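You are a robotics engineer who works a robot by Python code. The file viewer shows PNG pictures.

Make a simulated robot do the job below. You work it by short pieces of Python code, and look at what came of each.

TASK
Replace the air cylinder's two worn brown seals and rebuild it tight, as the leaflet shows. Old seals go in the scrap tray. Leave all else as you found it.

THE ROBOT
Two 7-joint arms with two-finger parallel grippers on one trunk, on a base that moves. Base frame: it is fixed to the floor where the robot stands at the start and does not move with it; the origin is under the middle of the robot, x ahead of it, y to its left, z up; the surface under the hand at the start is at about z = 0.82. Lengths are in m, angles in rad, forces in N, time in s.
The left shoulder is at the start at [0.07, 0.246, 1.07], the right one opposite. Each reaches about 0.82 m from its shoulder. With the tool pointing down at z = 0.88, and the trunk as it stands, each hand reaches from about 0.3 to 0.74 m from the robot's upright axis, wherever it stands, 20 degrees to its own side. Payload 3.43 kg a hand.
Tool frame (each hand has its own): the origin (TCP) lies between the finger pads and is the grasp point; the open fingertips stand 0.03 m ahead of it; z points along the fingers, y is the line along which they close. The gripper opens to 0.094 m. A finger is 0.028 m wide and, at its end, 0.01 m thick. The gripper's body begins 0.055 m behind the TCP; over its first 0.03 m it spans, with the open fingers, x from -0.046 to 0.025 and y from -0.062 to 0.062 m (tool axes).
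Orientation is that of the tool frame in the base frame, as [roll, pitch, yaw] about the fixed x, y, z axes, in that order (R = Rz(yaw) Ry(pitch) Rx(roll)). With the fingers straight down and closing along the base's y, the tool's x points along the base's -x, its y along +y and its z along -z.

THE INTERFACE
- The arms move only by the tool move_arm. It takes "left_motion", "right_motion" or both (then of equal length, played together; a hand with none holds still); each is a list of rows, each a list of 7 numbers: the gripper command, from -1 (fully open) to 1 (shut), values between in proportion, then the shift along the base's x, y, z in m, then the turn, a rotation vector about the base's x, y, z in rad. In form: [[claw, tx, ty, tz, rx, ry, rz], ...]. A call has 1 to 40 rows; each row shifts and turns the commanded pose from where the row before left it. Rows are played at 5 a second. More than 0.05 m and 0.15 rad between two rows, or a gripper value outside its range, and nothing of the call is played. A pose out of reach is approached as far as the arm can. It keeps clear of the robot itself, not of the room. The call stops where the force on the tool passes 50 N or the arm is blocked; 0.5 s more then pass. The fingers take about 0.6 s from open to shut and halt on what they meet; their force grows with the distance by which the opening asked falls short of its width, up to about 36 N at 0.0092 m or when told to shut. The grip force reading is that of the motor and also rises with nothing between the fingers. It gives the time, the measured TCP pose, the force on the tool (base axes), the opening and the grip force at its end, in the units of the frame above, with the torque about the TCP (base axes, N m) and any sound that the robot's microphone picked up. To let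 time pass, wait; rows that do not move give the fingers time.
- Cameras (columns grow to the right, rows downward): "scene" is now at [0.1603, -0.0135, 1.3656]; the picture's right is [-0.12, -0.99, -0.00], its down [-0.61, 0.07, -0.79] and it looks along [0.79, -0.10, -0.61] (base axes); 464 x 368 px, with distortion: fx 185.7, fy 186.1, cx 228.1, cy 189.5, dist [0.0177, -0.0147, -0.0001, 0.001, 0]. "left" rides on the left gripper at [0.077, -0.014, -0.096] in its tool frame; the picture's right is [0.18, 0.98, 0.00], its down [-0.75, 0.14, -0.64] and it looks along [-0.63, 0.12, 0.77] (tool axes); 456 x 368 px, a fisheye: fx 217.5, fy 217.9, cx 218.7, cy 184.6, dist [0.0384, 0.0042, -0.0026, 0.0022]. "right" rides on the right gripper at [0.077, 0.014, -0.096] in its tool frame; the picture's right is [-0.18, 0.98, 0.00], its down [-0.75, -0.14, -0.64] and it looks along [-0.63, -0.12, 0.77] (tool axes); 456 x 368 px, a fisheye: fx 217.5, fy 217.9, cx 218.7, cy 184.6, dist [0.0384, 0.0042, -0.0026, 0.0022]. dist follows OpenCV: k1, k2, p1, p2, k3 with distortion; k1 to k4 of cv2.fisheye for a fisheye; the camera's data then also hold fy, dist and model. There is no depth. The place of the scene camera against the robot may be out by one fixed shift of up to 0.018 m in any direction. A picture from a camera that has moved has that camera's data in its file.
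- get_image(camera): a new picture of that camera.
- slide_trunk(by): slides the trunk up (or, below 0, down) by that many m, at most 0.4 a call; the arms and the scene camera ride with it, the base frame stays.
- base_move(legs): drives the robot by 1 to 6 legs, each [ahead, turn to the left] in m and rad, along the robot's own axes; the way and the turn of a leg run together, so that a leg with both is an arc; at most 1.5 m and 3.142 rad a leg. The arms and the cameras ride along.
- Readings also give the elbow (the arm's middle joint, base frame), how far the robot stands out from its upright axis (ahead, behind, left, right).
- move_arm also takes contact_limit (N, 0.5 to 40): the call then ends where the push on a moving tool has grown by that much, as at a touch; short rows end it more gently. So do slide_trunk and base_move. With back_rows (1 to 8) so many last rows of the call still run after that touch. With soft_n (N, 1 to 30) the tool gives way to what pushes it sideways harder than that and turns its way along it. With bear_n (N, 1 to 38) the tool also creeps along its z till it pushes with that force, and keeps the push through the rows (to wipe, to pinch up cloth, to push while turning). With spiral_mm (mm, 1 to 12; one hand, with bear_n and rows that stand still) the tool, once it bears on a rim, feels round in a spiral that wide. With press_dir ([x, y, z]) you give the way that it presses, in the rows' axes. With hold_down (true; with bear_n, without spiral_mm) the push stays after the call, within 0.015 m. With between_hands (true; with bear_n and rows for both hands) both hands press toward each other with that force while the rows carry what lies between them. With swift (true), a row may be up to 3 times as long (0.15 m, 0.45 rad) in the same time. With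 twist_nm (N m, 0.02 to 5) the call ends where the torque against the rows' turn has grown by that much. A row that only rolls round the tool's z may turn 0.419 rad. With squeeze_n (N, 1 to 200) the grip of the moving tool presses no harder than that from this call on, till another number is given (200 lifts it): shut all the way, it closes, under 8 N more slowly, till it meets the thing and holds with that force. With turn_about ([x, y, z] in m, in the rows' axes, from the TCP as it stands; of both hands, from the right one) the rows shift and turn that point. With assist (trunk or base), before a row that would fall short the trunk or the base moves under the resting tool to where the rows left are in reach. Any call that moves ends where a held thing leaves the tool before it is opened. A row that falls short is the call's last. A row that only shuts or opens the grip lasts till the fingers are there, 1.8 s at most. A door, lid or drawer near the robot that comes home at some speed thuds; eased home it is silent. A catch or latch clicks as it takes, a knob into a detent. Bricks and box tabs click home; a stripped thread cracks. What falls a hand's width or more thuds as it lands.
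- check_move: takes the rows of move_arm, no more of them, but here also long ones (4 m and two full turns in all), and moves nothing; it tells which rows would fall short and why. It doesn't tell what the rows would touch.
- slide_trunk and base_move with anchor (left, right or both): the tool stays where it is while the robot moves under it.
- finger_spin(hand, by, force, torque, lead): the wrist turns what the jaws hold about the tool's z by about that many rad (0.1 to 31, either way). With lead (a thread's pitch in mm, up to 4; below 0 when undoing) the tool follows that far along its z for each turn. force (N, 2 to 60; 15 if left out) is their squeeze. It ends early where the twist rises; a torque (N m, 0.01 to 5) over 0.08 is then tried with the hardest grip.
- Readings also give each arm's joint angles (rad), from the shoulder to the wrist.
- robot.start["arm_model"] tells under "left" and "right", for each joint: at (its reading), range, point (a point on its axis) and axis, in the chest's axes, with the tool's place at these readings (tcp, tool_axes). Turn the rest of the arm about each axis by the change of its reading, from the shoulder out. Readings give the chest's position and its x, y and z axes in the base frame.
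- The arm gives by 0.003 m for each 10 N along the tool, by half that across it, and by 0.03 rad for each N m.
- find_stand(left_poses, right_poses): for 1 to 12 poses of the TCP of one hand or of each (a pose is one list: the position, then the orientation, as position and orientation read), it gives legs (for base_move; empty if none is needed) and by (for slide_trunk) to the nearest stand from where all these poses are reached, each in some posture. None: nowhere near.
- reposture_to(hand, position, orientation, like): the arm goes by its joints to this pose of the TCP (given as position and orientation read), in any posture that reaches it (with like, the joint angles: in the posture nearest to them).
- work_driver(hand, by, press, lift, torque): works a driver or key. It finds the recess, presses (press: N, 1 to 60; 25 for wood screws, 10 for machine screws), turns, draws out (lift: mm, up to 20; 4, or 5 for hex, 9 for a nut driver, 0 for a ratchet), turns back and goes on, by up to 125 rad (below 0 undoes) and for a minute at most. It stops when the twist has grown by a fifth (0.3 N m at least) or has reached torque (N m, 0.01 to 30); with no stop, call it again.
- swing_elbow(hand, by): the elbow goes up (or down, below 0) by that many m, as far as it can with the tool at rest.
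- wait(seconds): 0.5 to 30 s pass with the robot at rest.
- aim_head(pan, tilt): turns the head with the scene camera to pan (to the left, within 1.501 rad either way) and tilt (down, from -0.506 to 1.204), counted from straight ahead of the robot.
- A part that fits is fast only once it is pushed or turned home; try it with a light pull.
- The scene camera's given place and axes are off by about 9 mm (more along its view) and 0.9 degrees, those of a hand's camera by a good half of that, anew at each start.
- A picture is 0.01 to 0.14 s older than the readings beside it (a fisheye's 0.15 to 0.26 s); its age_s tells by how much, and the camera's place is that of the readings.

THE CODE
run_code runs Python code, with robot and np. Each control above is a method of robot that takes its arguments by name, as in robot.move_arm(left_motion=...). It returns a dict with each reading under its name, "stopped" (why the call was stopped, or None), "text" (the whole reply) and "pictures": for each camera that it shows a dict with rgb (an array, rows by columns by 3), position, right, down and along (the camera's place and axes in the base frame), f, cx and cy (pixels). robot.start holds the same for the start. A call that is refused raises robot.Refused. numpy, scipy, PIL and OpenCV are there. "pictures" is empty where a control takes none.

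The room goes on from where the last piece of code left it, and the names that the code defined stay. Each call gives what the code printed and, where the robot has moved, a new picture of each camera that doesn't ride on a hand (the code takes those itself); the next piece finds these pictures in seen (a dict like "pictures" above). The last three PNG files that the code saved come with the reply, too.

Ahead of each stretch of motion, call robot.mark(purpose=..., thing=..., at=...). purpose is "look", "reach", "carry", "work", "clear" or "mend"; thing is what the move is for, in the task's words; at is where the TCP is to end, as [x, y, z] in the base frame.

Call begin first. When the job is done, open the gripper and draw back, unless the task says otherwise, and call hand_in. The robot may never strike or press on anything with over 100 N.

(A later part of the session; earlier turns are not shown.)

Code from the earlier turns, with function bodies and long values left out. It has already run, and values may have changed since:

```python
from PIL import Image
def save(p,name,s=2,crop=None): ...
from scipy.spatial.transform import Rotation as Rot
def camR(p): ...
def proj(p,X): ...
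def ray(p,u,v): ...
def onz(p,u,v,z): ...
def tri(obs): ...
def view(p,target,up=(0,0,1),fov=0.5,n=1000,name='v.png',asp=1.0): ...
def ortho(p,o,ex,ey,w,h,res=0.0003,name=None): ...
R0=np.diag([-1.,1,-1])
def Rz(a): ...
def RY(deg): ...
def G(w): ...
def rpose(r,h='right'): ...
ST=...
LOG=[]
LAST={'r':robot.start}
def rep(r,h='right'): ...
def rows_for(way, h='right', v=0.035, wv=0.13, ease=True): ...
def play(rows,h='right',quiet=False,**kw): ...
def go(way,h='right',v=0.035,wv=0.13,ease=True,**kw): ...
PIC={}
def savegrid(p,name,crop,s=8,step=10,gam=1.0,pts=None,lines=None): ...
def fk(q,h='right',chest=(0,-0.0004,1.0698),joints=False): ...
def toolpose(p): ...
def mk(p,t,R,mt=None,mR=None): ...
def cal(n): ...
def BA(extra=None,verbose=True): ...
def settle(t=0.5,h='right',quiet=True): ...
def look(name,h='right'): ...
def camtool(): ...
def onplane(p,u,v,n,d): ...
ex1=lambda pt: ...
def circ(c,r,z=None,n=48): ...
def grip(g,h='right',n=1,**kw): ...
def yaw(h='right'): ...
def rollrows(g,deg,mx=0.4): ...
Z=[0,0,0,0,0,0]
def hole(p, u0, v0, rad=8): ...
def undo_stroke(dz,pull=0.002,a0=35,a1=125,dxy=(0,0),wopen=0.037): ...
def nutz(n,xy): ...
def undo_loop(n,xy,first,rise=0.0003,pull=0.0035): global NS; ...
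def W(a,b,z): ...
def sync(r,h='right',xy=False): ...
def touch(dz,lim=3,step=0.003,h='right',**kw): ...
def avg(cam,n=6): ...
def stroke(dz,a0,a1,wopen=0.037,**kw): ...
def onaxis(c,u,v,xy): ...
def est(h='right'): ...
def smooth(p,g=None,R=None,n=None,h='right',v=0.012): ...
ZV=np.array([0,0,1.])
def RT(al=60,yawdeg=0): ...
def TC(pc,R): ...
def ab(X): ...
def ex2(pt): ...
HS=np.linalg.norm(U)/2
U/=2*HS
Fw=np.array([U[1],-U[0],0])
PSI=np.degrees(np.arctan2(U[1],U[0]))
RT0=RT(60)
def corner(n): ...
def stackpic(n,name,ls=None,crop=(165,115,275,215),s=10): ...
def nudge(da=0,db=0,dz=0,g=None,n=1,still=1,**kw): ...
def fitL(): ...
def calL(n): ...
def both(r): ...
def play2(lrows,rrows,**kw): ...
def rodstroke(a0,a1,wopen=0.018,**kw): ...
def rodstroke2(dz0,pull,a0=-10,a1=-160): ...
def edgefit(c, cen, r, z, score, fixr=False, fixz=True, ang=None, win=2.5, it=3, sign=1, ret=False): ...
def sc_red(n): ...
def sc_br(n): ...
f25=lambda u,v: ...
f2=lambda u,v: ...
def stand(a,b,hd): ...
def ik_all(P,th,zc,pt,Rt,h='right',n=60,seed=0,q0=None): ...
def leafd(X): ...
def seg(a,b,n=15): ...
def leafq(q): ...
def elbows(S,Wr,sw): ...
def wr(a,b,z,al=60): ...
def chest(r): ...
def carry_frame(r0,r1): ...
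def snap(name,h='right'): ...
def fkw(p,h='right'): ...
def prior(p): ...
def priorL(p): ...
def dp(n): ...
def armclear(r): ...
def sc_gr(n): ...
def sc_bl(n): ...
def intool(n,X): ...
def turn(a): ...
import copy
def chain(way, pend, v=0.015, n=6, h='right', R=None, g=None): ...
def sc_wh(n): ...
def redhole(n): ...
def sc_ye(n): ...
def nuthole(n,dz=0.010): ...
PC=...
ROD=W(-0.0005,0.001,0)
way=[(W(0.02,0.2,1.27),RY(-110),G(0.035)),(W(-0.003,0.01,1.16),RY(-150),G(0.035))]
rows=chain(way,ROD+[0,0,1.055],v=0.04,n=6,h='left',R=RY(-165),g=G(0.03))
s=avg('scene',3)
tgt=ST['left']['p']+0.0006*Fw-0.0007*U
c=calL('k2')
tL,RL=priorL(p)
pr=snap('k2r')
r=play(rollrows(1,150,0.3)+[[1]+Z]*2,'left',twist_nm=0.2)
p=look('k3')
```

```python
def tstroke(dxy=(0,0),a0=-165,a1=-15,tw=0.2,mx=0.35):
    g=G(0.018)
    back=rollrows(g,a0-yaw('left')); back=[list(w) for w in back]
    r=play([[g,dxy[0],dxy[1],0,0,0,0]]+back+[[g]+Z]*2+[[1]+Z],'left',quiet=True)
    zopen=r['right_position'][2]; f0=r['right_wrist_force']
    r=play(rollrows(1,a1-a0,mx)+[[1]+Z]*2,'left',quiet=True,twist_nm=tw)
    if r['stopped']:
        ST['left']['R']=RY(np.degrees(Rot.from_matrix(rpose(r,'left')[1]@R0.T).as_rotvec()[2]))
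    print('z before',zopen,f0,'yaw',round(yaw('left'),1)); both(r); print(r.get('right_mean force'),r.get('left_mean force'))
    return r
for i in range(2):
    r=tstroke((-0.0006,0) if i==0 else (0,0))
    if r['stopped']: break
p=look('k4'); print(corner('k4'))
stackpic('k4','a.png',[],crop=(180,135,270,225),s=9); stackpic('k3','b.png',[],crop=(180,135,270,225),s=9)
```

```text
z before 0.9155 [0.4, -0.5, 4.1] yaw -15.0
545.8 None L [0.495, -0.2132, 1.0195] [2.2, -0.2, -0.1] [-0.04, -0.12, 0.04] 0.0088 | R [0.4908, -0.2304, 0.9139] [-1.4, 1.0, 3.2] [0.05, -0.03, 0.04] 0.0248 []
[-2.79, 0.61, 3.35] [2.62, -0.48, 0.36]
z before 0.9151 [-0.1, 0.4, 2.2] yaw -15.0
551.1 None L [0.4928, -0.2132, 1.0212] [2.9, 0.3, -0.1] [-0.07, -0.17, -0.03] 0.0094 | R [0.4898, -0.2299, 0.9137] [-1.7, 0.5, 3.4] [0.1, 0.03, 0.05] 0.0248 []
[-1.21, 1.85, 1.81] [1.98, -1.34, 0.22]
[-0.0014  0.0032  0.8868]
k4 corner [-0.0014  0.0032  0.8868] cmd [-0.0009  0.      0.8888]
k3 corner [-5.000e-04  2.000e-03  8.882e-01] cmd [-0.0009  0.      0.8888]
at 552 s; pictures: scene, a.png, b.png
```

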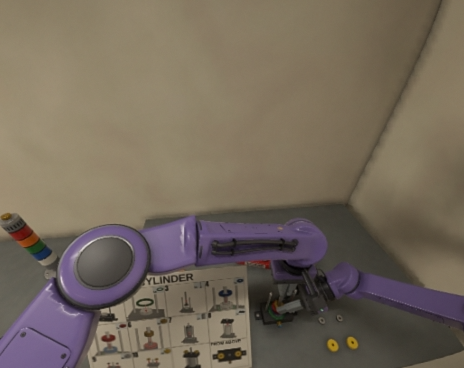

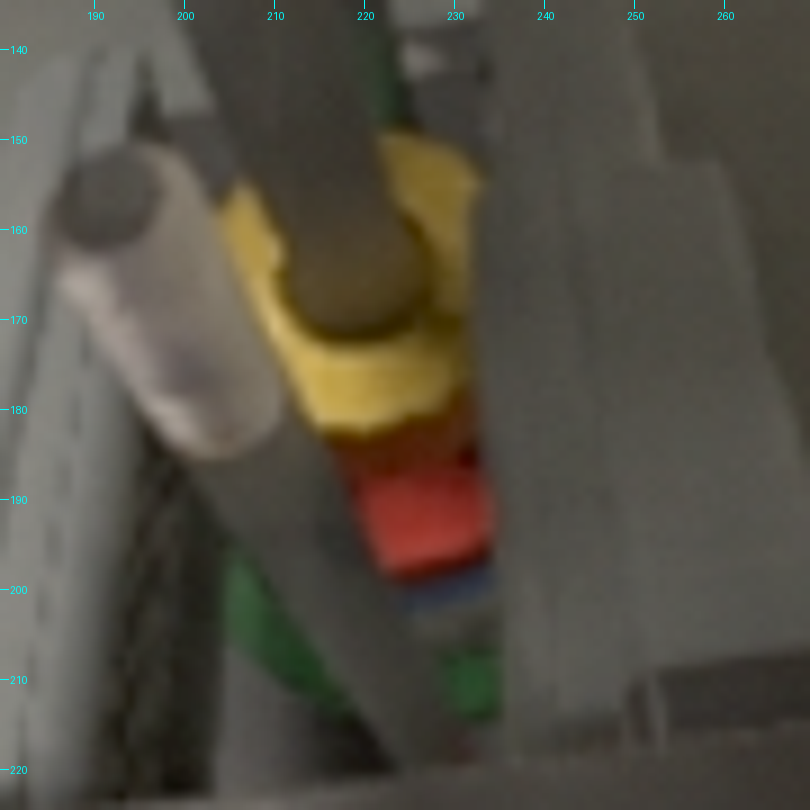

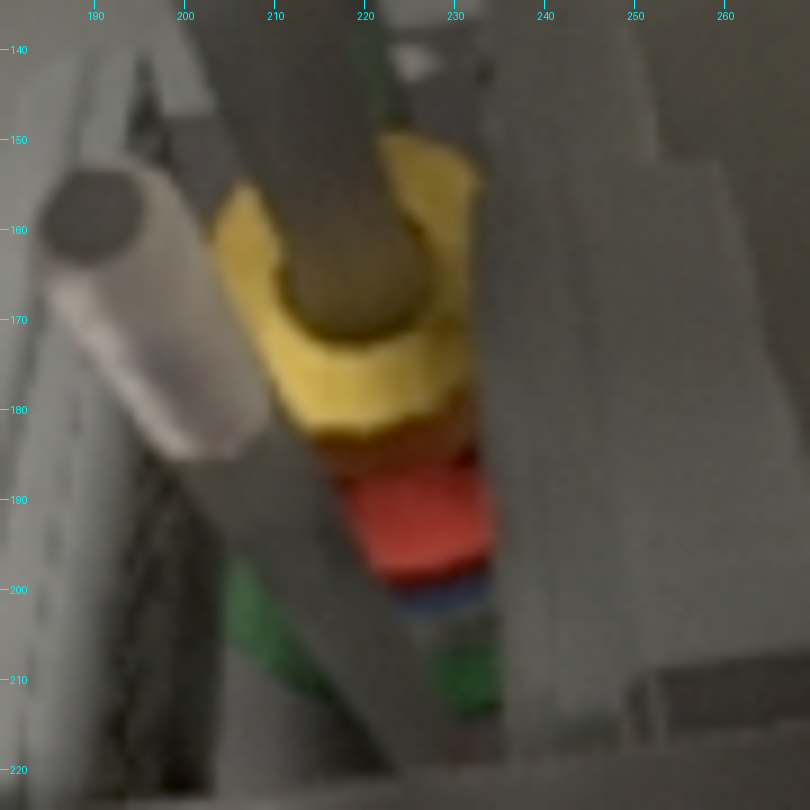

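```python
for i in range(4):
    r=tstroke((0.0004,-0.0001) if i==0 else (0,0))
    if r['stopped']: break
p=look('k5'); print(corner('k5')); both(LAST['r'])
stackpic('k5','a.png',[],crop=(180,135,270,225),s=9)
```

```text
z before 0.9142 [-0.3, -1.1, 1.9] yaw -15.0
557.5 None L [0.4939, -0.2137, 1.0202] [0.9, -1.1, -2.2] [-0.13, -0.12, 0.04] 0.009 | R [0.4906, -0.2298, 0.9132] [-1.5, 1.0, 2.5] [0.04, -0.02, 0.0] 0.0248 []
[-1.33, 0.06, 3.01] [0.93, 0.01, -0.64]
z before 0.9127 [0.1, 0.8, 1.8] yaw -15.0
563.4 None L [0.4947, -0.2137, 1.0192] [-2.8, 0.8, -0.2] [0.05, 0.08, -0.01] 0.0093 | R [0.4904, -0.2316, 0.9117] [-0.2, -1.6, 2.9] [0.05, 0.09, 0.03] 0.0248 []
[0.25, -0.73, 2.88] [-1.26, 0.21, 0.16]
z before 0.9129 [0.3, -0.4, 0.7] yaw -15.0
568.7 None L [0.4941, -0.2131, 1.0206] [-1.2, -0.1, 0.3] [0.01, 0.02, -0.03] 0.0092 | R [0.4919, -0.2301, 0.9114] [-0.5, -0.7, 2.1] [0.03, 0.04, 0.02] 0.0248 []
[-0.06, 0.61, 2.52] [-0.68, 0.44, 0.74]
z before 0.9115 [-0.8, 1.3, 3.2] yaw -15.0
574.0 None L [0.4937, -0.2127, 1.0206] [1.0, 0.7, 0.0] [0.01, -0.03, -0.04] 0.0093 | R [0.4902, -0.2293, 0.9105] [-1.5, 0.4, 1.1] [0.17, -0.05, 0.05] 0.0248 []
[-1.24, 0.61, 3.31] [1.11, -0.37, 0.32]
[-0.0017  0.0028  0.8836]
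574.5 None L [0.4938, -0.2129, 1.0206] [0.7, 0.5, 0.5] [-0.05, -0.04, -0.02] 0.0093 | R [0.4905, -0.2296, 0.9105] [-0.5, -0.2, 2.0] [0.07, -0.05, 0.05] 0.0248 []
k5 corner [-0.0017  0.0028  0.8836] cmd [-0.0009  0.      0.8888]
at 574 s; pictures: scene, a.png
```

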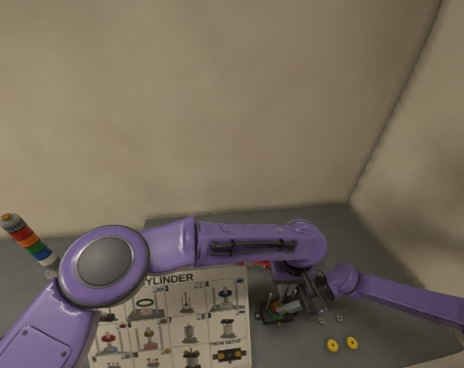

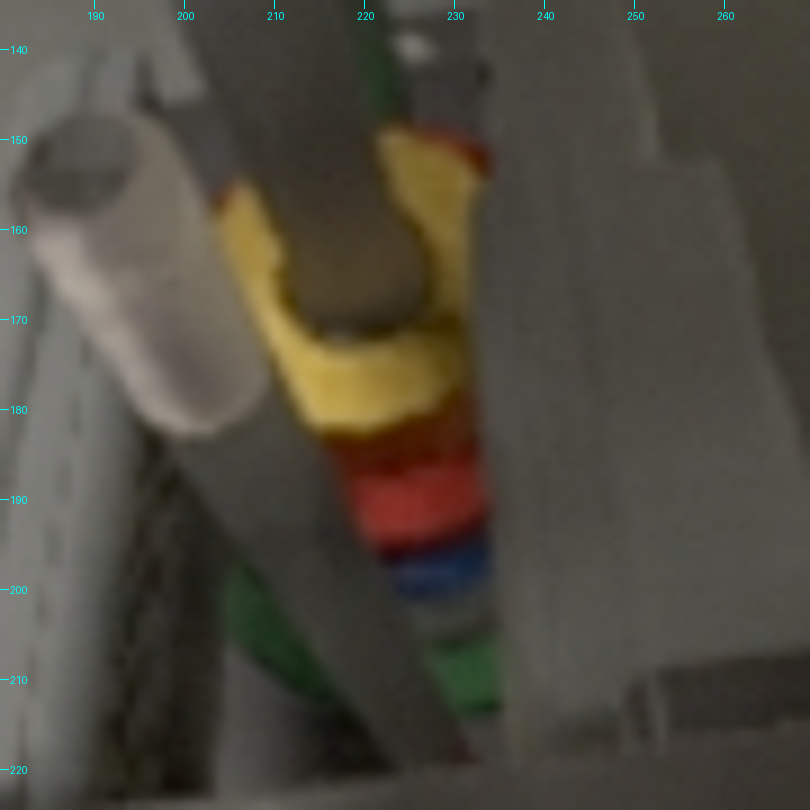

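```python
for i in range(2):
    r=tstroke((0.0002,0) if i==0 else (0,0),tw=0.16,mx=0.2)
    if r['stopped'] or abs(r['left_wrist_torque'][2])>0.12: break
print([l for l in r['text'].split('\n') if not any(l.startswith(x) for x in ['time','left_','right_','trunk','robot x','stands','chest','head'])])
p=look('k6'); print(corner('k6')); both(LAST['r'])
stackpic('k6','a.png',[],crop=(180,135,270,225),s=9)
```

```text
z before 0.9104 [-0.7, -0.4, 2.0] yaw -15.0
583.9 None L [0.4947, -0.2131, 1.0202] [0.1, 0.6, 2.6] [0.03, 0.01, -0.07] 0.0091 | R [0.4914, -0.2299, 0.9101] [0.5, -1.3, 1.8] [0.1, -0.02, 0.08] 0.0248 []
[0.44, -0.46, 1.68] [0.41, 0.74, 2.71]
z before 0.9102 [1.1, 0.6, 2.6] yaw -15.0
593.7 None L [0.4945, -0.2141, 1.0213] [1.4, 0.2, -1.2] [0.02, -0.11, -0.03] 0.0089 | R [0.4913, -0.2305, 0.9102] [-1.8, 0.0, 4.0] [0.03, -0.1, 0.04] 0.0248 []
[-0.45, -0.82, 2.27] [0.6, 0.89, -0.1]
["left joints allow a turn about the tool's z of: [5.061, -0.349]"]
[-0.0009  0.0017  0.8834]
594.2 None L [0.4945, -0.2141, 1.0213] [1.7, -0.2, 0.3] [0.03, -0.08, -0.04] 0.0089 | R [0.4912, -0.2305, 0.9102] [-1.1, 0.0, 1.0] [0.02, -0.06, 0.09] 0.0248 []
k6 corner [-0.0009  0.0017  0.8834] cmd [-0.0009  0.      0.8888]
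at 594 s; pictures: scene, a.png
```

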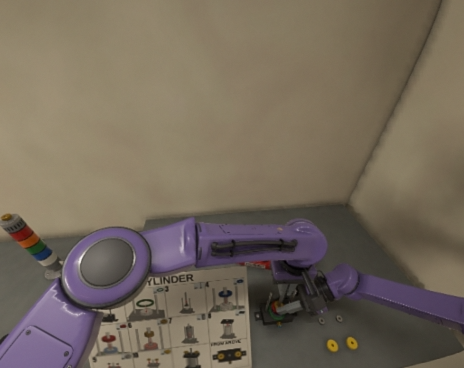

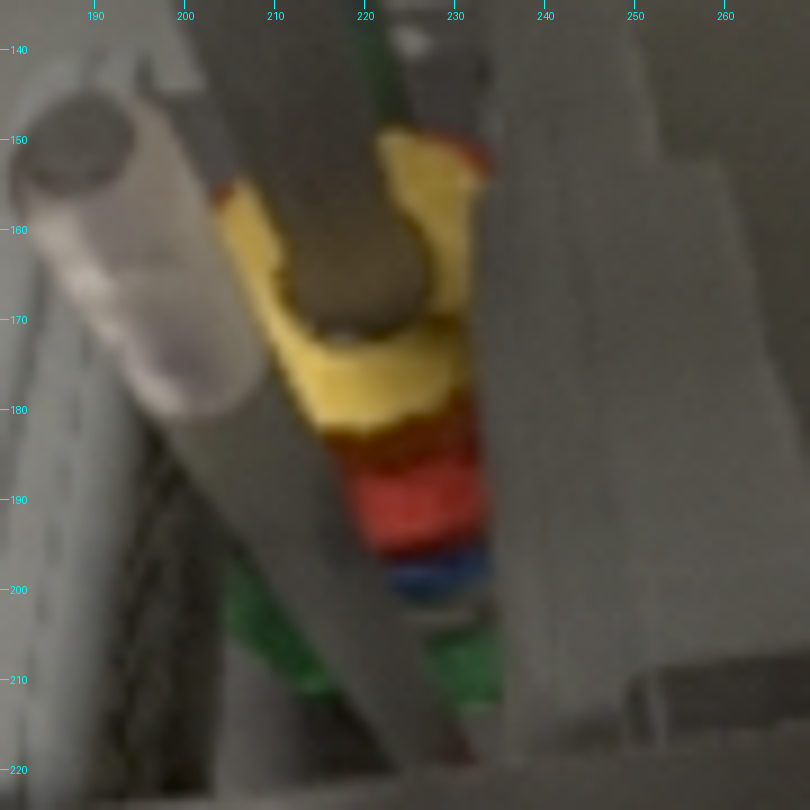

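```python
from PIL import ImageDraw
names=['t5','t6','t7','u0','u1','u2','u3','u4','u5','k5','k6','k3']
def tile(names,crop,s,file,cols=4,gam=.7):
    w,h=(crop[2]-crop[0])*s,(crop[3]-crop[1])*s
    im=Image.new('RGB',(w*cols,h*int(np.ceil(len(names)/cols))))
    for i,n in enumerate(names):
        a=(255*(PIC[n]['rgb']/255.)**gam).astype('uint8'); t=Image.fromarray(a).crop(crop).resize((w,h),Image.BICUBIC); d=ImageDraw.Draw(t); d.text((5,5),n+' '+str(corner(n)),fill='cyan')
        for v in range((crop[1]//10+1)*10,crop[3],10): d.line([0,(v-crop[1]+.5)*s,8,(v-crop[1]+.5)*s],fill='cyan')
        im.paste(t,((i%cols)*w,(i//cols)*h))
    im.save(file)
tile(names,(185,135,255,220),5,'a.png')
for n in ['i3','i8','j3','j6','k3','k4','k5','k6']:
    p=PIC[n]; print(n,'cam',round(toolpose(p)[0][2],4),'read',round(p['read'][0][2],4),'fk',round(fkw(p)[0][2],4))
```

```text
i3 cam 0.8469 read 0.8475 fk 0.8486
i8 cam 0.9018 read 0.9011 fk 0.902
j3 cam 0.8486 read 0.8486 fk 0.8497
j6 cam 0.9165 read 0.9158 fk 0.9163
k3 cam 0.9146 read 0.915 fk 0.9162
k4 cam 0.9142 read 0.9136 fk 0.9137
k5 cam 0.911 read 0.9105 fk 0.9103
k6 cam 0.9106 read 0.9102 fk 0.9105
at 594 s; pictures: a.png
```

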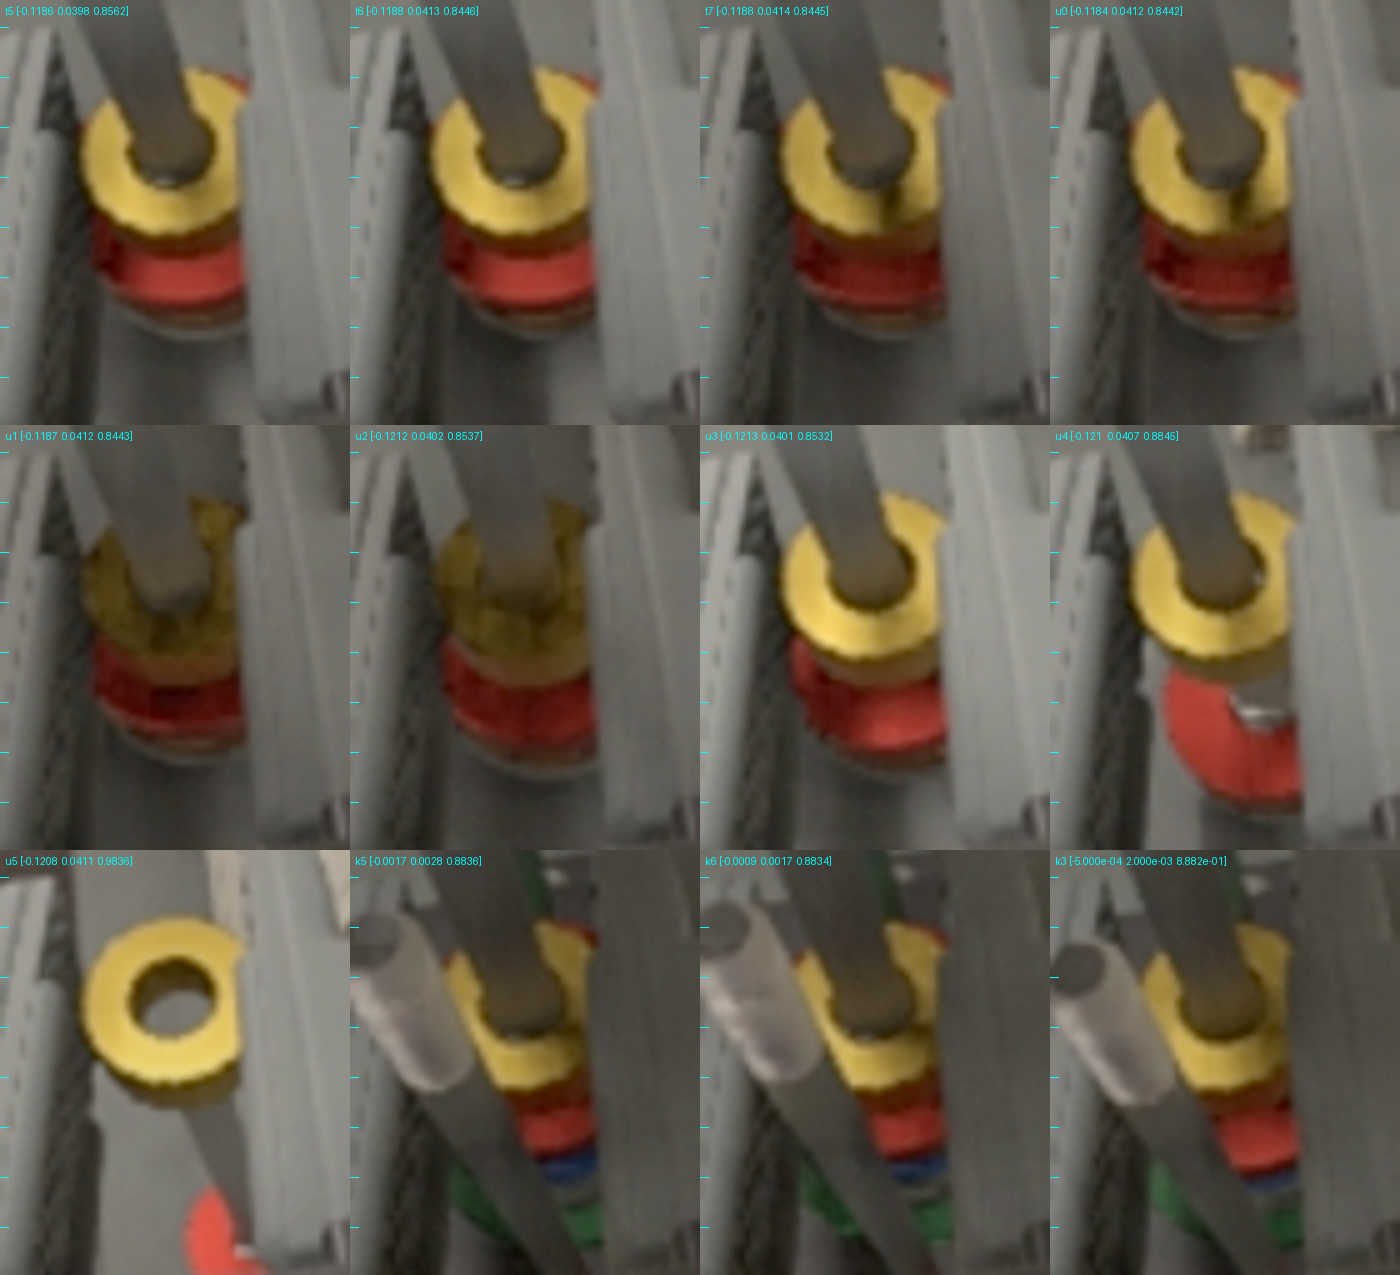

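```python
r=LAST['r']; ST['right']['p'][2]=r['right_position'][2]
def orbit(deg,n,h='right',off=0.0175):
    s=ST[h]; y=s['R'][:,1]; ud=np.cross(ZV,y); c=s['p']+off*ud; rows=[]; p=s['p'].copy(); a=np.radians(deg)/n
    for i in range(n):
        q=c+Rz(a)@(p-c); rows.append([1,*map(float,q-p),0,0,float(a)]); p=q
    return rows
rows=[[1]+Z]*4+orbit(-10,8)+[[1]+Z]*1
print(robot.check_move(right_motion=rows)['text'])
r=play(rows,bear_n=12,press_dir=[0,0,-1],squeeze_n=200,twist_nm=0.28); both(r)
p=look('k7'); dp('k7'); both(LAST['r']); print(corner('k7'))
stackpic('k7','a.png',[],crop=(175,135,275,225),s=9)
```

```text
every row is in reach
t 597.0 stop None p [ 0.4878 -0.2288  0.9104] p-cmd mm [-0.1  2.7  0.2] rot err mrad [ 2. -2.  9.] F [-0.1, -2.7, 10.4] T [0.24, 0.04, 0.23] w 0.0247 gf 35.2
  > right joints allow a turn about the tool's z of: [5.236, -1.047]
597.0 None L [0.4941, -0.214, 1.0213] [1.0, 0.1, -1.2] [0.02, -0.01, -0.09] 0.0092 | R [0.4878, -0.2288, 0.9104] [-0.1, -2.7, 10.4] [0.24, 0.04, 0.23] 0.0247 []
k7 cam [-0.4  1.7 -0.7] [ 1.  -3.1  2.9] read [-0.1  2.7  0.1] fk [0.8 2.6 0.5]
597.5 None L [0.4942, -0.214, 1.0212] [1.3, 0.5, -0.3] [0.03, -0.03, -0.08] 0.0092 | R [0.4878, -0.2288, 0.9103] [-0.5, -3.1, 12.3] [0.28, -0.02, 0.21] 0.0247 []
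[-0.0009  0.0024  0.8832]
k7 corner [-0.0009  0.0024  0.8832] cmd [-6.000e-04 -0.000e+00  8.832e-01]
at 597 s; pictures: scene, a.png
```

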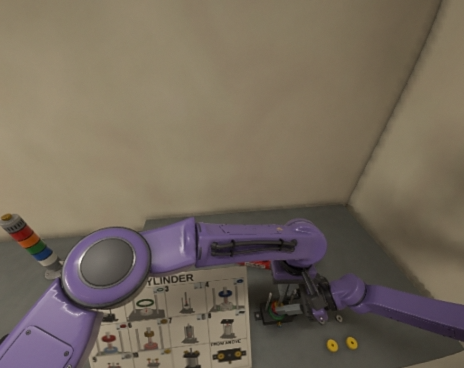

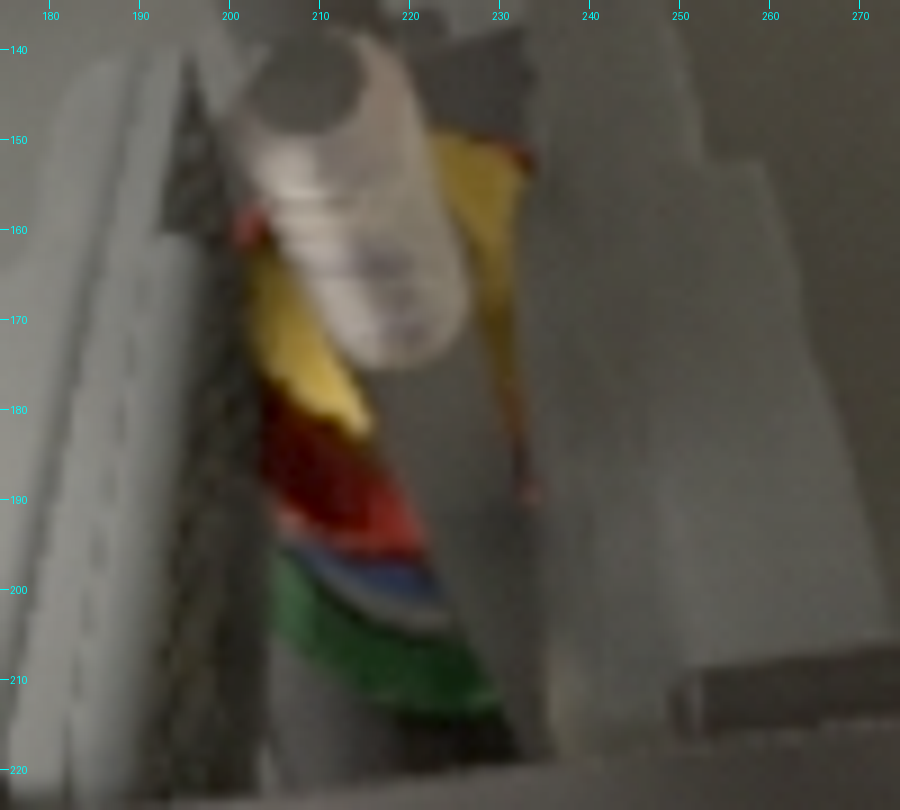

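```python
robot.mark(purpose='clear',thing='piston rod',at=[0.553,0.2337,1.341])
Lr=[[G(0.02)]+Z,[G(0.03)]+Z]
s0=copy.deepcopy(ST['left']); ST['left']['g']=G(0.03)
Lr+=rows_for([(ST['left']['p']+[0,0,0.05],None,None),(W(-0.003,0.01,1.16),None,None),(W(0.0,0.2,1.27),RY(-35),None),(np.array([0.553,0.2337,1.341]),RY(-60),None)],'left',v=0.04)
ST['left']=s0
Rr=[[1,0,0,0.0015,0,0,0]]*2+[[1]+Z]*(len(Lr)-2)
print(len(Lr),robot.check_move(left_motion=Lr,right_motion=Rr)['text'])
r=play2(Lr,Rr); both(r)
p=look('k8'); dp('k8'); print(corner('k8'),LAST['r']['right_mean force'])
robot.mark(purpose='work',thing='brass piston nut (light pull check)',at=[float(x) for x in ST['right']['p']+[0,0,0.004]])
ob=orbit(10,5)
for w in ob: w[3]+=0.001
r=play(ob+[[1]+Z]*2)
p=look('k9'); dp('k9'); print(corner('k9'),LAST['r']['right_mean force'])
stackpic('k9','a.png',[circ(PC,0.005,1.012),circ(W(0,HS+0.001,0),0.003,0.98),circ(W(0,-HS+0.001,0),0.003,0.98)],crop=(130,0,290,220),s=5)
```

```text
20 every row is in reach
602.5 None L [0.5515, 0.2353, 1.3386] [0.2, 0.5, 0.5] [-0.01, 0.0, -0.03] 0.03 | R [0.488, -0.2285, 0.9104] [1.2, -2.2, 3.4] [0.08, 0.01, 0.09] 0.0247 []
k8 cam [-0.2  2.1 -3.7] [-0.1 -0.4 -1.7] read [ 0.1  3.  -2.8] fk [ 0.6  3.2 -2.5]
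[-0.0009  0.0027  0.8832] [1.96, -1.86, 4.02]
t 604.4 stop None p [ 0.4915 -0.2301  0.9136] p-cmd mm [ 0.7  2.3 -4.6] rot err mrad [-7.  2. -3.] F [0.5, -0.5, -2.2] T [-0.01, 0.03, 0.01] w 0.0247 gf 34.6
  > right joints allow a turn about the tool's z of: [5.411, -0.873]
k9 cam [ 0.6  2.8 -5. ] [-7.6  3.4  0.9] read [ 0.7  2.3 -4.7] fk [ 0.8  2.8 -3.9]
[-7.000e-04  2.500e-03  8.865e-01] [0.24, 0.2, -2.25]
k9 corner [-7.000e-04  2.500e-03  8.865e-01] cmd [-0.0009  0.      0.8912]
at 605 s; pictures: scene, a.png
```

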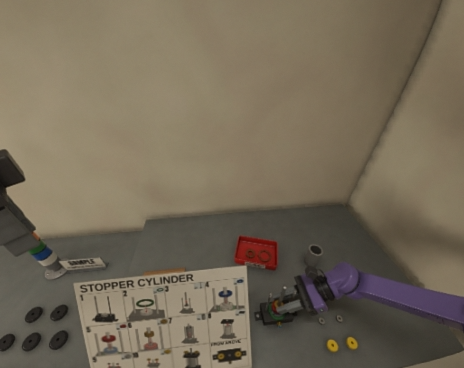

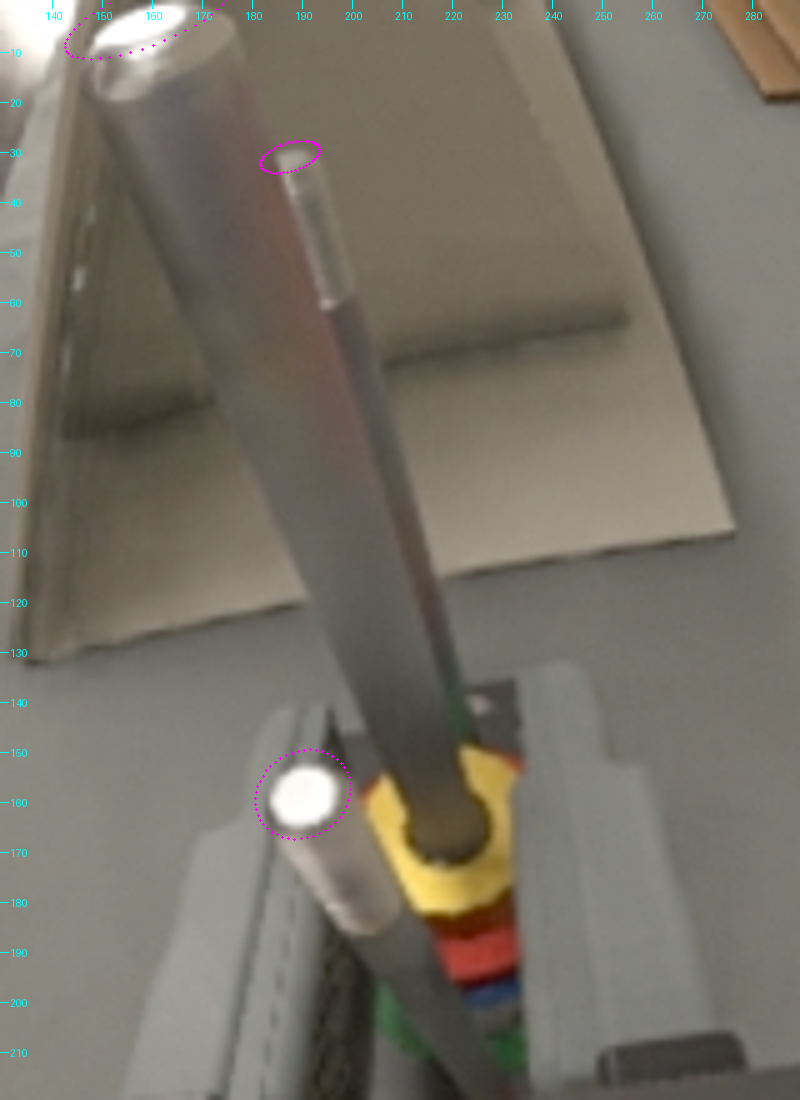

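```python
robot.mark(purpose='carry',thing='piston',at=[float(x) for x in ST['right']['p']-[0,0,0.0035]])
d=0.0005*Fw+0.0002*U
r=play([[1,float(d[0]),float(d[1]),-0.001,0,0,0]]+[[1,0,0,-0.001,0,0,0]]*3+[[1]+Z],contact_limit=3)
p=look('k10'); dp('k10'); print(corner('k10'),LAST['r']['right_mean force'])
if r['stopped']: sync(LAST['r'])
if LAST['r']['right_mean force'][2]>-0.6:
    robot.mark(purpose='clear',thing='piston',at=[float(x) for x in TC(W(0,-0.03,1.0),RT0)])
    r=play([[G(0.03)]+Z,[G(0.045)]+Z,[G(0.05)]+Z])
    p=look('k11'); dp('k11'); PC=W(0,0.001,0)
    stackpic('k11','a.png',[circ(PC,0.005,1.008),circ(W(0,HS+0.001,0),0.003,0.98),circ(W(0,-HS+0.001,0),0.003,0.98),circ(PC,0.013,0.893),circ(PC,0.0193,0.880),circ(PC,0.0262,0.8535)],crop=(130,0,290,220),s=5)
    stackpic('k11','b.png',[circ(PC,0.013,0.893),circ(PC,0.0193,0.880),circ(PC,0.0262,0.8535)],crop=(175,130,275,220),s=10)
```

```text
t 606.1 stop None p [ 0.492  -0.2298  0.9118] p-cmd mm [ 0.7  2.4 -2.4] rot err mrad [-7.  2. -1.] F [-0.1, -0.7, -1.5] T [-0.04, 0.0, -0.01] w 0.0247 gf 35.7
  > right joints allow a turn about the tool's z of: [5.411, -0.873]
k10 cam [-1.2  3.2 -3.9] [-7.2  2.6 -0.2] read [ 0.7  2.4 -2.4] fk [ 0.3  3.2 -3.5]
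[-0.001   0.0029  0.8838] [0.45, 0.0, -1.72]
at 607 s; pictures: scene
```

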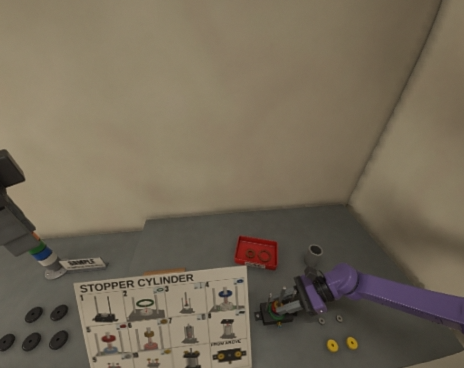

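```python
d=0.0006*Fw
r=play([[1,float(d[0]),float(d[1]),-0.0008,0,0,0],[1,0,0,-0.001,0,0,0]]+[[1]+Z]*3)
print(r['right_mean force'])
if r['right_mean force'][2]>-1.0:
    robot.mark(purpose='clear',thing='piston',at=[float(x) for x in TC(W(0,-0.03,1.0),RT0)])
    r=play([[G(0.03)]+Z,[G(0.045)]+Z,[G(0.05)]+Z])
    p=look('k11'); dp('k11'); PC=W(0,0.001,0)
    stackpic('k11','a.png',[circ(PC,0.005,1.008),circ(W(0,HS+0.001,0),0.003,0.98),circ(W(0,-HS+0.001,0),0.003,0.98),circ(PC,0.013,0.893),circ(PC,0.0193,0.880),circ(PC,0.0262,0.8535)],crop=(130,0,290,220),s=5)
    stackpic('k11','b.png',[circ(PC,0.013,0.893),circ(PC,0.0193,0.880),circ(PC,0.0262,0.8535)],crop=(175,130,275,220),s=10)
```

```text
t 607.7 stop None p [ 0.4921 -0.2303  0.9115] p-cmd mm [ 0.2  2.1 -0.9] rot err mrad [1. 2. 2.] F [-2.1, 0.9, 5.7] T [0.1, 0.01, 0.0] w 0.0247 gf 35.2
  > right joints allow a turn about the tool's z of: [5.411, -0.873]
[-1.27, 0.99, 5.11]
t 609.3 stop None p [ 0.4913 -0.23    0.9102] p-cmd mm [-0.6  2.4 -2.2] rot err mrad [1. 2. 2.] F [-0.8, 0.2, -0.3] T [-0.02, -0.03, -0.02] w 0.0496 gf 0.0
  > right joints allow a turn about the tool's z of: [5.411, -0.873]
k11 cam [-0.3  1.7 -2.5] [0.6 1.4 2.1] read [-0.7  2.4 -2.3] fk [-0.5  3.1 -1.4]
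k11 corner [-8.000e-04  2.500e-03  8.833e-01] cmd [2.000e-04 2.000e-04 8.854e-01]
k11 corner [-8.000e-04  2.500e-03  8.833e-01] cmd [2.000e-04 2.000e-04 8.854e-01]
at 610 s; pictures: scene, a.png, b.png
```

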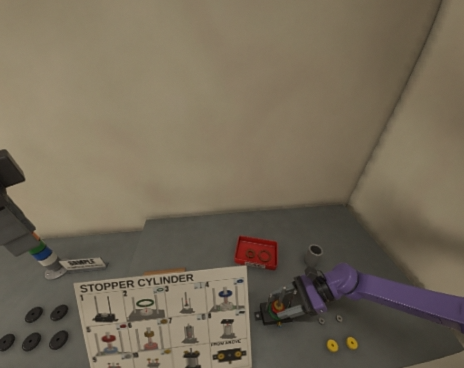

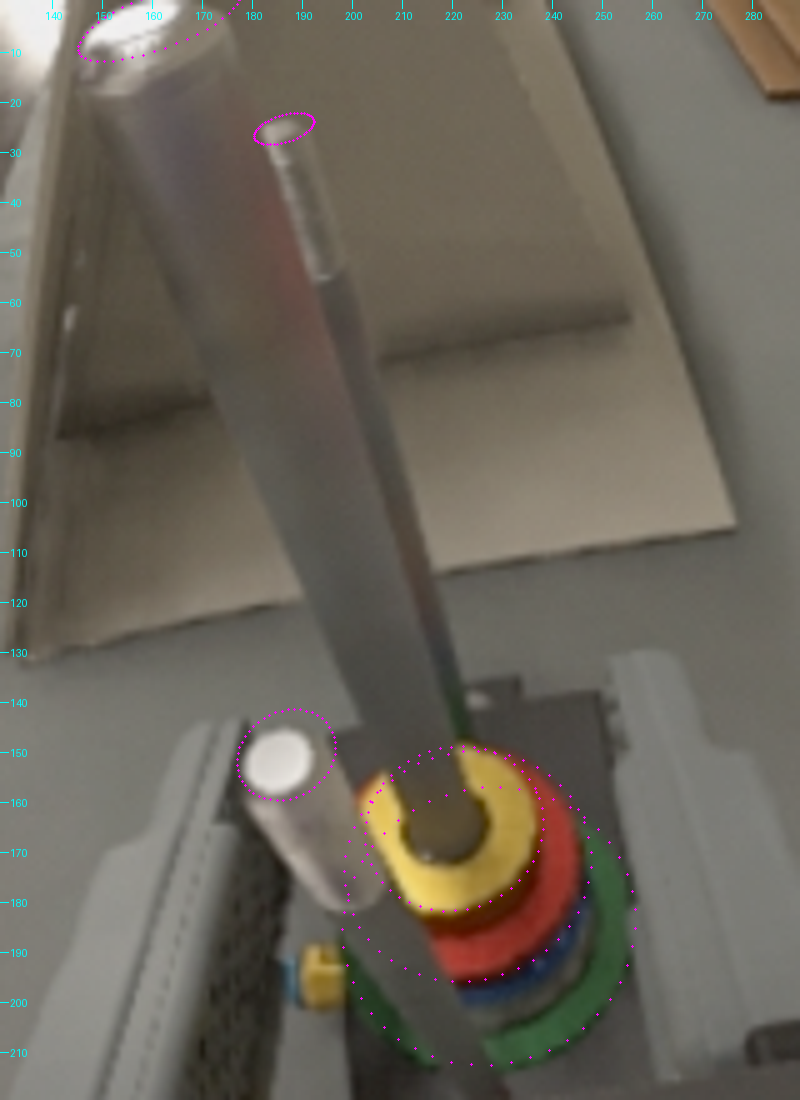

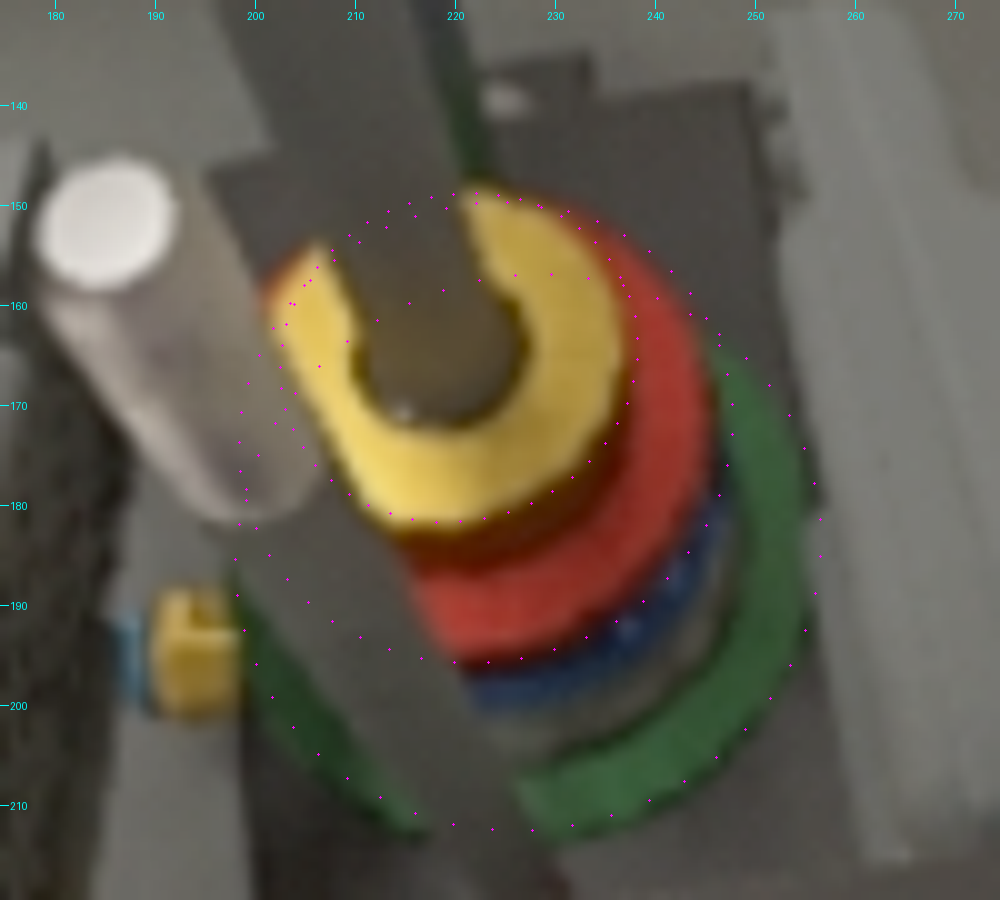

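```python
for i in range(76,90):
    h,p_,R,r_=LOG[i]; print(i,h,r_['time'],ab(p_),np.round(R[:,2],2),np.round(R[:,0],2),np.round(r_['right_joint angles'],2),ab(r_['right_elbow']))
r=LAST['r']; c0,A=chest(r); th=np.arctan2(A[1,0],A[0,0]); print(ab(c0+A@np.array([0.07,-0.246,0])))
qv=np.array([2.4,1.2,0.9,1.8,1.4,2.0,1.0])
for nm,P_,psi in [('bar',W(0.17,-0.2,0.925),PSI),('over',W(0,0,1.135),PSI),('seat',W(0,0,0.959),PSI),('nutR',W(-0.1,-0.14,0.853),PSI),('nutRup',W(-0.09,-0.13,0.90),PSI),('L35',W(0,HS,0.9985),35),('R125',W(0,-HS,0.9985),125)]:
    sol=ik_all(np.array([c0[0],c0[1],0]),th,c0[2],P_,RY(psi),n=12,q0=qv)
    print(nm,len(sol))
    for q,J in sol[:4]: print('   ',np.round(q,2),ab(J[3]))
```

```text
76 right 229.0 [3.00e-04 0.00e+00 1.03e+00] [ 0.  0. -1.] [-0.19 -0.98  0.  ] [2.38 0.77 0.98 1.73 1.54 1.84 1.95] [-0.2115 -0.2616  1.2222]
77 right 231.4 [3.0e-04 0.0e+00 9.7e-01] [ 0.  0. -1.] [-0.19 -0.98  0.  ] [2.28 0.8  0.96 1.8  1.5  1.7  2.06] [-0.201  -0.2676  1.2009]
78 right 232.7 [3.000e-04 0.000e+00 9.585e-01] [ 0.  0. -1.] [-0.19 -0.98  0.  ] [2.26 0.8  0.96 1.8  1.5  1.67 2.08] [-0.1994 -0.2666  1.1948]
79 right 233.6 [3.000e-04 0.000e+00 9.585e-01] [ 0.  0. -1.] [-0.19 -0.98  0.  ] [2.26 0.8  0.96 1.8  1.5  1.67 2.08] [-0.1994 -0.2666  1.1948]
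80 right 237.6 [3.0000e-04 0.0000e+00 1.0185e+00] [ 0.  0. -1.] [-0.19 -0.98  0.  ] [2.36 0.77 0.98 1.74 1.53 1.81 1.98] [-0.2066 -0.2619  1.2186]
81 right 239.9 [3.000e-04 0.000e+00 1.135e+00] [ 0.  0. -1.] [-0.19 -0.98  0.  ] [2.53 0.65 0.97 1.5  1.56 2.11 1.71] [-0.229  -0.2359  1.2619]
82 right 243.1 [ 0.1698 -0.2005  0.948 ] [ 0.  0. -1.] [-0.19 -0.98  0.  ] [2.02 0.71 0.84 0.87 1.54 1.79 1.22] [-0.1642 -0.24    1.1564]
83 right 245.7 [ 0.1698 -0.2005  0.918 ] [ 0.  0. -1.] [-0.19 -0.98  0.  ] [1.98 0.73 0.86 0.89 1.55 1.74 1.25] [-0.161  -0.2413  1.1432]
84 right 247.1 [ 0.1698 -0.2005  0.9245] [ 0.  0. -1.] [-0.19 -0.98  0.  ] [1.97 0.73 0.86 0.88 1.55 1.74 1.25] [-0.1606 -0.2417  1.1453]
85 right 253.8 [-1.000e-04 -1.394e-01  9.420e-01] [ 0.16  0.85 -0.5 ] [0.09 0.49 0.87] [ 2.32  1.55  0.72  1.72  2.21  1.44 -1.9 ] [-0.3246 -0.3887  1.0721]
86 right 256.4 [-0.     -0.0314  0.919 ] [ 0.16  0.85 -0.5 ] [0.09 0.49 0.87] [ 2.19  1.33  0.71  1.86  2.48  1.02 -1.77] [-0.2745 -0.3707  1.1063]
87 right 258.0 [-0.     -0.0179  0.911 ] [ 0.16  0.85 -0.5 ] [0.09 0.49 0.87] [ 2.15  1.29  0.73  1.86  2.52  0.97 -1.78] [-0.2704 -0.3596  1.1048]
88 right 259.1 [ 0.0012 -0.0179  0.911 ] [ 0.16  0.85 -0.5 ] [0.09 0.49 0.87] [ 2.15  1.28  0.73  1.86  2.52  0.97 -1.78] [-0.2652 -0.3633  1.1056]
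89 right 260.4 [ 0.0012 -0.0179  0.911 ] [ 0.16  0.85 -0.5 ] [0.09 0.49 0.87] [ 2.15  1.28  0.73  1.86  2.53  0.97 -1.78] [-0.2626 -0.3607  1.106 ]
[-0.3222 -0.0547  1.2409]
bar 3
    [1.92 0.82 0.6  1.33 1.74 1.15 1.52] [-0.1119 -0.2496  1.2905]
    [1.88 0.86 0.68 1.33 1.65 1.19 1.53] [-0.1162 -0.2563  1.2812]
    [1.97 0.76 0.48 1.33 1.86 1.08 1.51] [-0.1055 -0.2389  1.3029]
over 1
    [2.24 1.04 1.13 2.2  1.35 1.82 2.11] [-0.1744 -0.2867  1.3362]
seat 2
    [1.88 0.98 0.95 2.19 1.1  1.39 2.38] [-0.1382 -0.2769  1.2792]
    [2.29 0.65 0.49 2.19 1.52 0.94 2.5 ] [-0.1208 -0.2146  1.3772]
nutR 6
    [ 2.35  1.01 -0.11  2.31  0.94  0.7   2.61] [-0.1871 -0.2981  1.3261]
    [1.83 1.6  0.58 2.31 0.68 1.25 2.11] [-0.2999 -0.3442  1.2192]
    [2.12 1.62 0.3  2.31 0.67 1.27 2.09] [-0.3049 -0.3441  1.2135]
    [2.05 1.61 0.37 2.31 0.67 1.26 2.1 ] [-0.3029 -0.3442  1.2158]
nutRup 5
    [ 2.72  1.28 -0.24  2.39  0.95  1.08  2.27] [-0.2576 -0.3326  1.2988]
    [ 2.94  1.42 -0.41  2.39  0.85  1.23  2.16] [-0.2812 -0.3418  1.2671]
    [2.01 1.68 0.57 2.39 0.69 1.47 1.99] [-0.3179 -0.3444  1.2118]
    [2.06 1.69 0.53 2.39 0.68 1.48 1.98] [-0.3193 -0.3442  1.2095]
L35 8
    [1.26 0.97 1.73 2.2  0.74 1.94 2.95] [-0.1353 -0.2713  1.1877]
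    [1.22 0.96 1.77 2.2  0.71 1.97 2.93] [-0.1366 -0.2706  1.1808]
    [2.58 0.13 0.31 2.2  2.4  0.58 2.95] [-0.1437 -0.0782  1.4696]
    [1.23 0.96 1.76 2.2  0.72 1.96 2.94] [-0.1363 -0.2708  1.1824]
R125 5
    [2.48 0.78 0.39 2.24 1.58 1.03 1.51] [-0.1638 -0.2451  1.3938]
    [2.03 1.13 0.91 2.24 1.13 1.51 1.41] [-0.1775 -0.3028  1.2884]
    [2.32 0.97 0.59 2.24 1.35 1.27 1.48] [-0.1699 -0.2806  1.3433]
    [2.24 1.03 0.67 2.24 1.28 1.35 1.46] [-0.1723 -0.2894  1.3256]
at 610 s; pictures: none, as the robot has not moved
```

```python
ST['right']['p'][2]=LAST['r']['right_position'][2]
BARP=W(0.17,-0.20,0)
gb=G(0.066)
way=[(TC(W(0,-0.005,0.94),RT0),RT0,G(0.05)),(TC(W(0,-0.035,1.0),RT0),RT0,G(0.05)),(W(0.03,-0.14,1.04),RT(48,-16),G(0.052)),(W(0.08,-0.18,1.035),RT(15,-60),G(0.056)),(W(0.14,-0.2,1.015),RY(130),G(0.062))]
rows=chain(way,BARP+[0,0,0.975],v=0.03,n=5,R=RY(PSI),g=gb); print(len(rows),max(np.linalg.norm(w[4:]) for w in rows))
print(robot.check_move(right_motion=rows+[[gb,0,0,-0.05,0,0,0]])['text'])
for n in ['bar0','bar1','bar2']: print(n,ab(prior(PIC[n])[0]),ab(PIC[n]['cmd'][0]))
im=Image.new('RGB',(1368,736))
for i,n in enumerate(['bar0','bar1','bar2','cap0','cap1','cap2']): im.paste(Image.fromarray(PIC[n]['rgb']),((i%3)*456,(i//3)*368))
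im.save('a.png')
```

```text
35 0.12858285373013392
every row is in reach
bar0 [0.001  0.     0.9594] [3.000e-04 0.000e+00 9.585e-01]
bar1 [6.0000e-04 7.0000e-04 1.0186e+00] [3.0000e-04 0.0000e+00 1.0185e+00]
bar2 [ 0.1696 -0.1996  0.9252] [ 0.1698 -0.2005  0.9251]
at 610 s; pictures: scene, a.png
```

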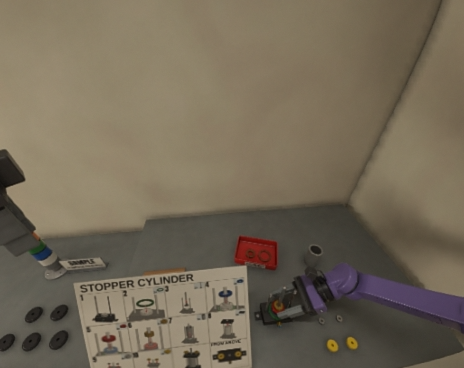

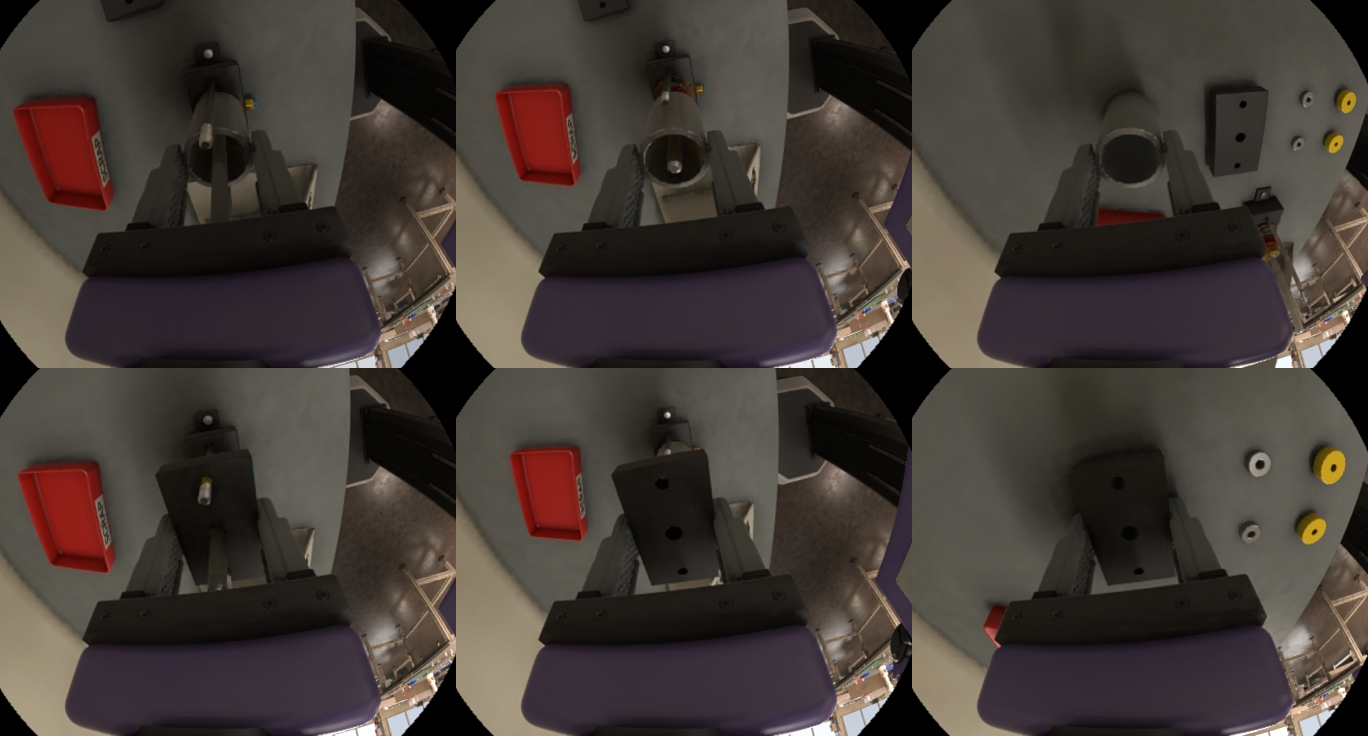

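```python
robot.mark(purpose='reach',thing='barrel',at=[float(x) for x in BARP+[0,0,0.9245]])
rows=chain(way,BARP+[0,0,0.958],v=0.03,n=5,R=RY(PSI),g=gb)
r=play(rows); armclear(r)
p=look('m1'); dp('m1'); t,R=prior(p); print(ab(t))
def sc_lum(n): return PIC[n]['rgb'].astype(float).mean(2)
xi=edgefit(cal('m1'),BARP,0.0205,0.905,sc_lum('m1'),ang=list(range(0,360,5)),sign=-1,win=3)
stackpic('m1','a.png',[circ(xi,xi[2],xi[3]),circ(xi,0.0245,0.905),circ(xi,0.0245,0.82)],crop=(160,70,280,200),s=7)
save(p,'b.png',2)
```

```text
t 617.1 stop None p [ 0.6238 -0.4401  0.9567] p-cmd mm [-1.   1.7 -1.3] rot err mrad [ 5. -0.  2.] F [-0.1, -0.2, -0.5] T [0.01, 0.01, 0.02] w 0.0651 gf 0.0
  > right joints allow a turn about the tool's z of: [1.92, -4.363]
q [1.15 1.03 1.9  1.38 0.82 1.8  1.35] elbow [-0.1546 -0.2845  1.1789] wrist [ 0.1683 -0.1988  1.1466] leaf 0.334 rods 0.234 trunk 1.2406
m1 cam [ 0.5  3.4 -2. ] [ 6.2 -2.3  2.6] read [-1.1  1.5 -1.6] fk [-0.7  2.9 -2.2]
[ 0.1691 -0.1975  0.9561]
fit [ 0.1684 -0.2006  0.905 ] r 0.0204 n 72 rms 0.22
m1 corner [ 0.169  -0.1836  0.9259] cmd [ 0.17   -0.1863  0.9277]
at 618 s; pictures: scene, a.png, b.png
```

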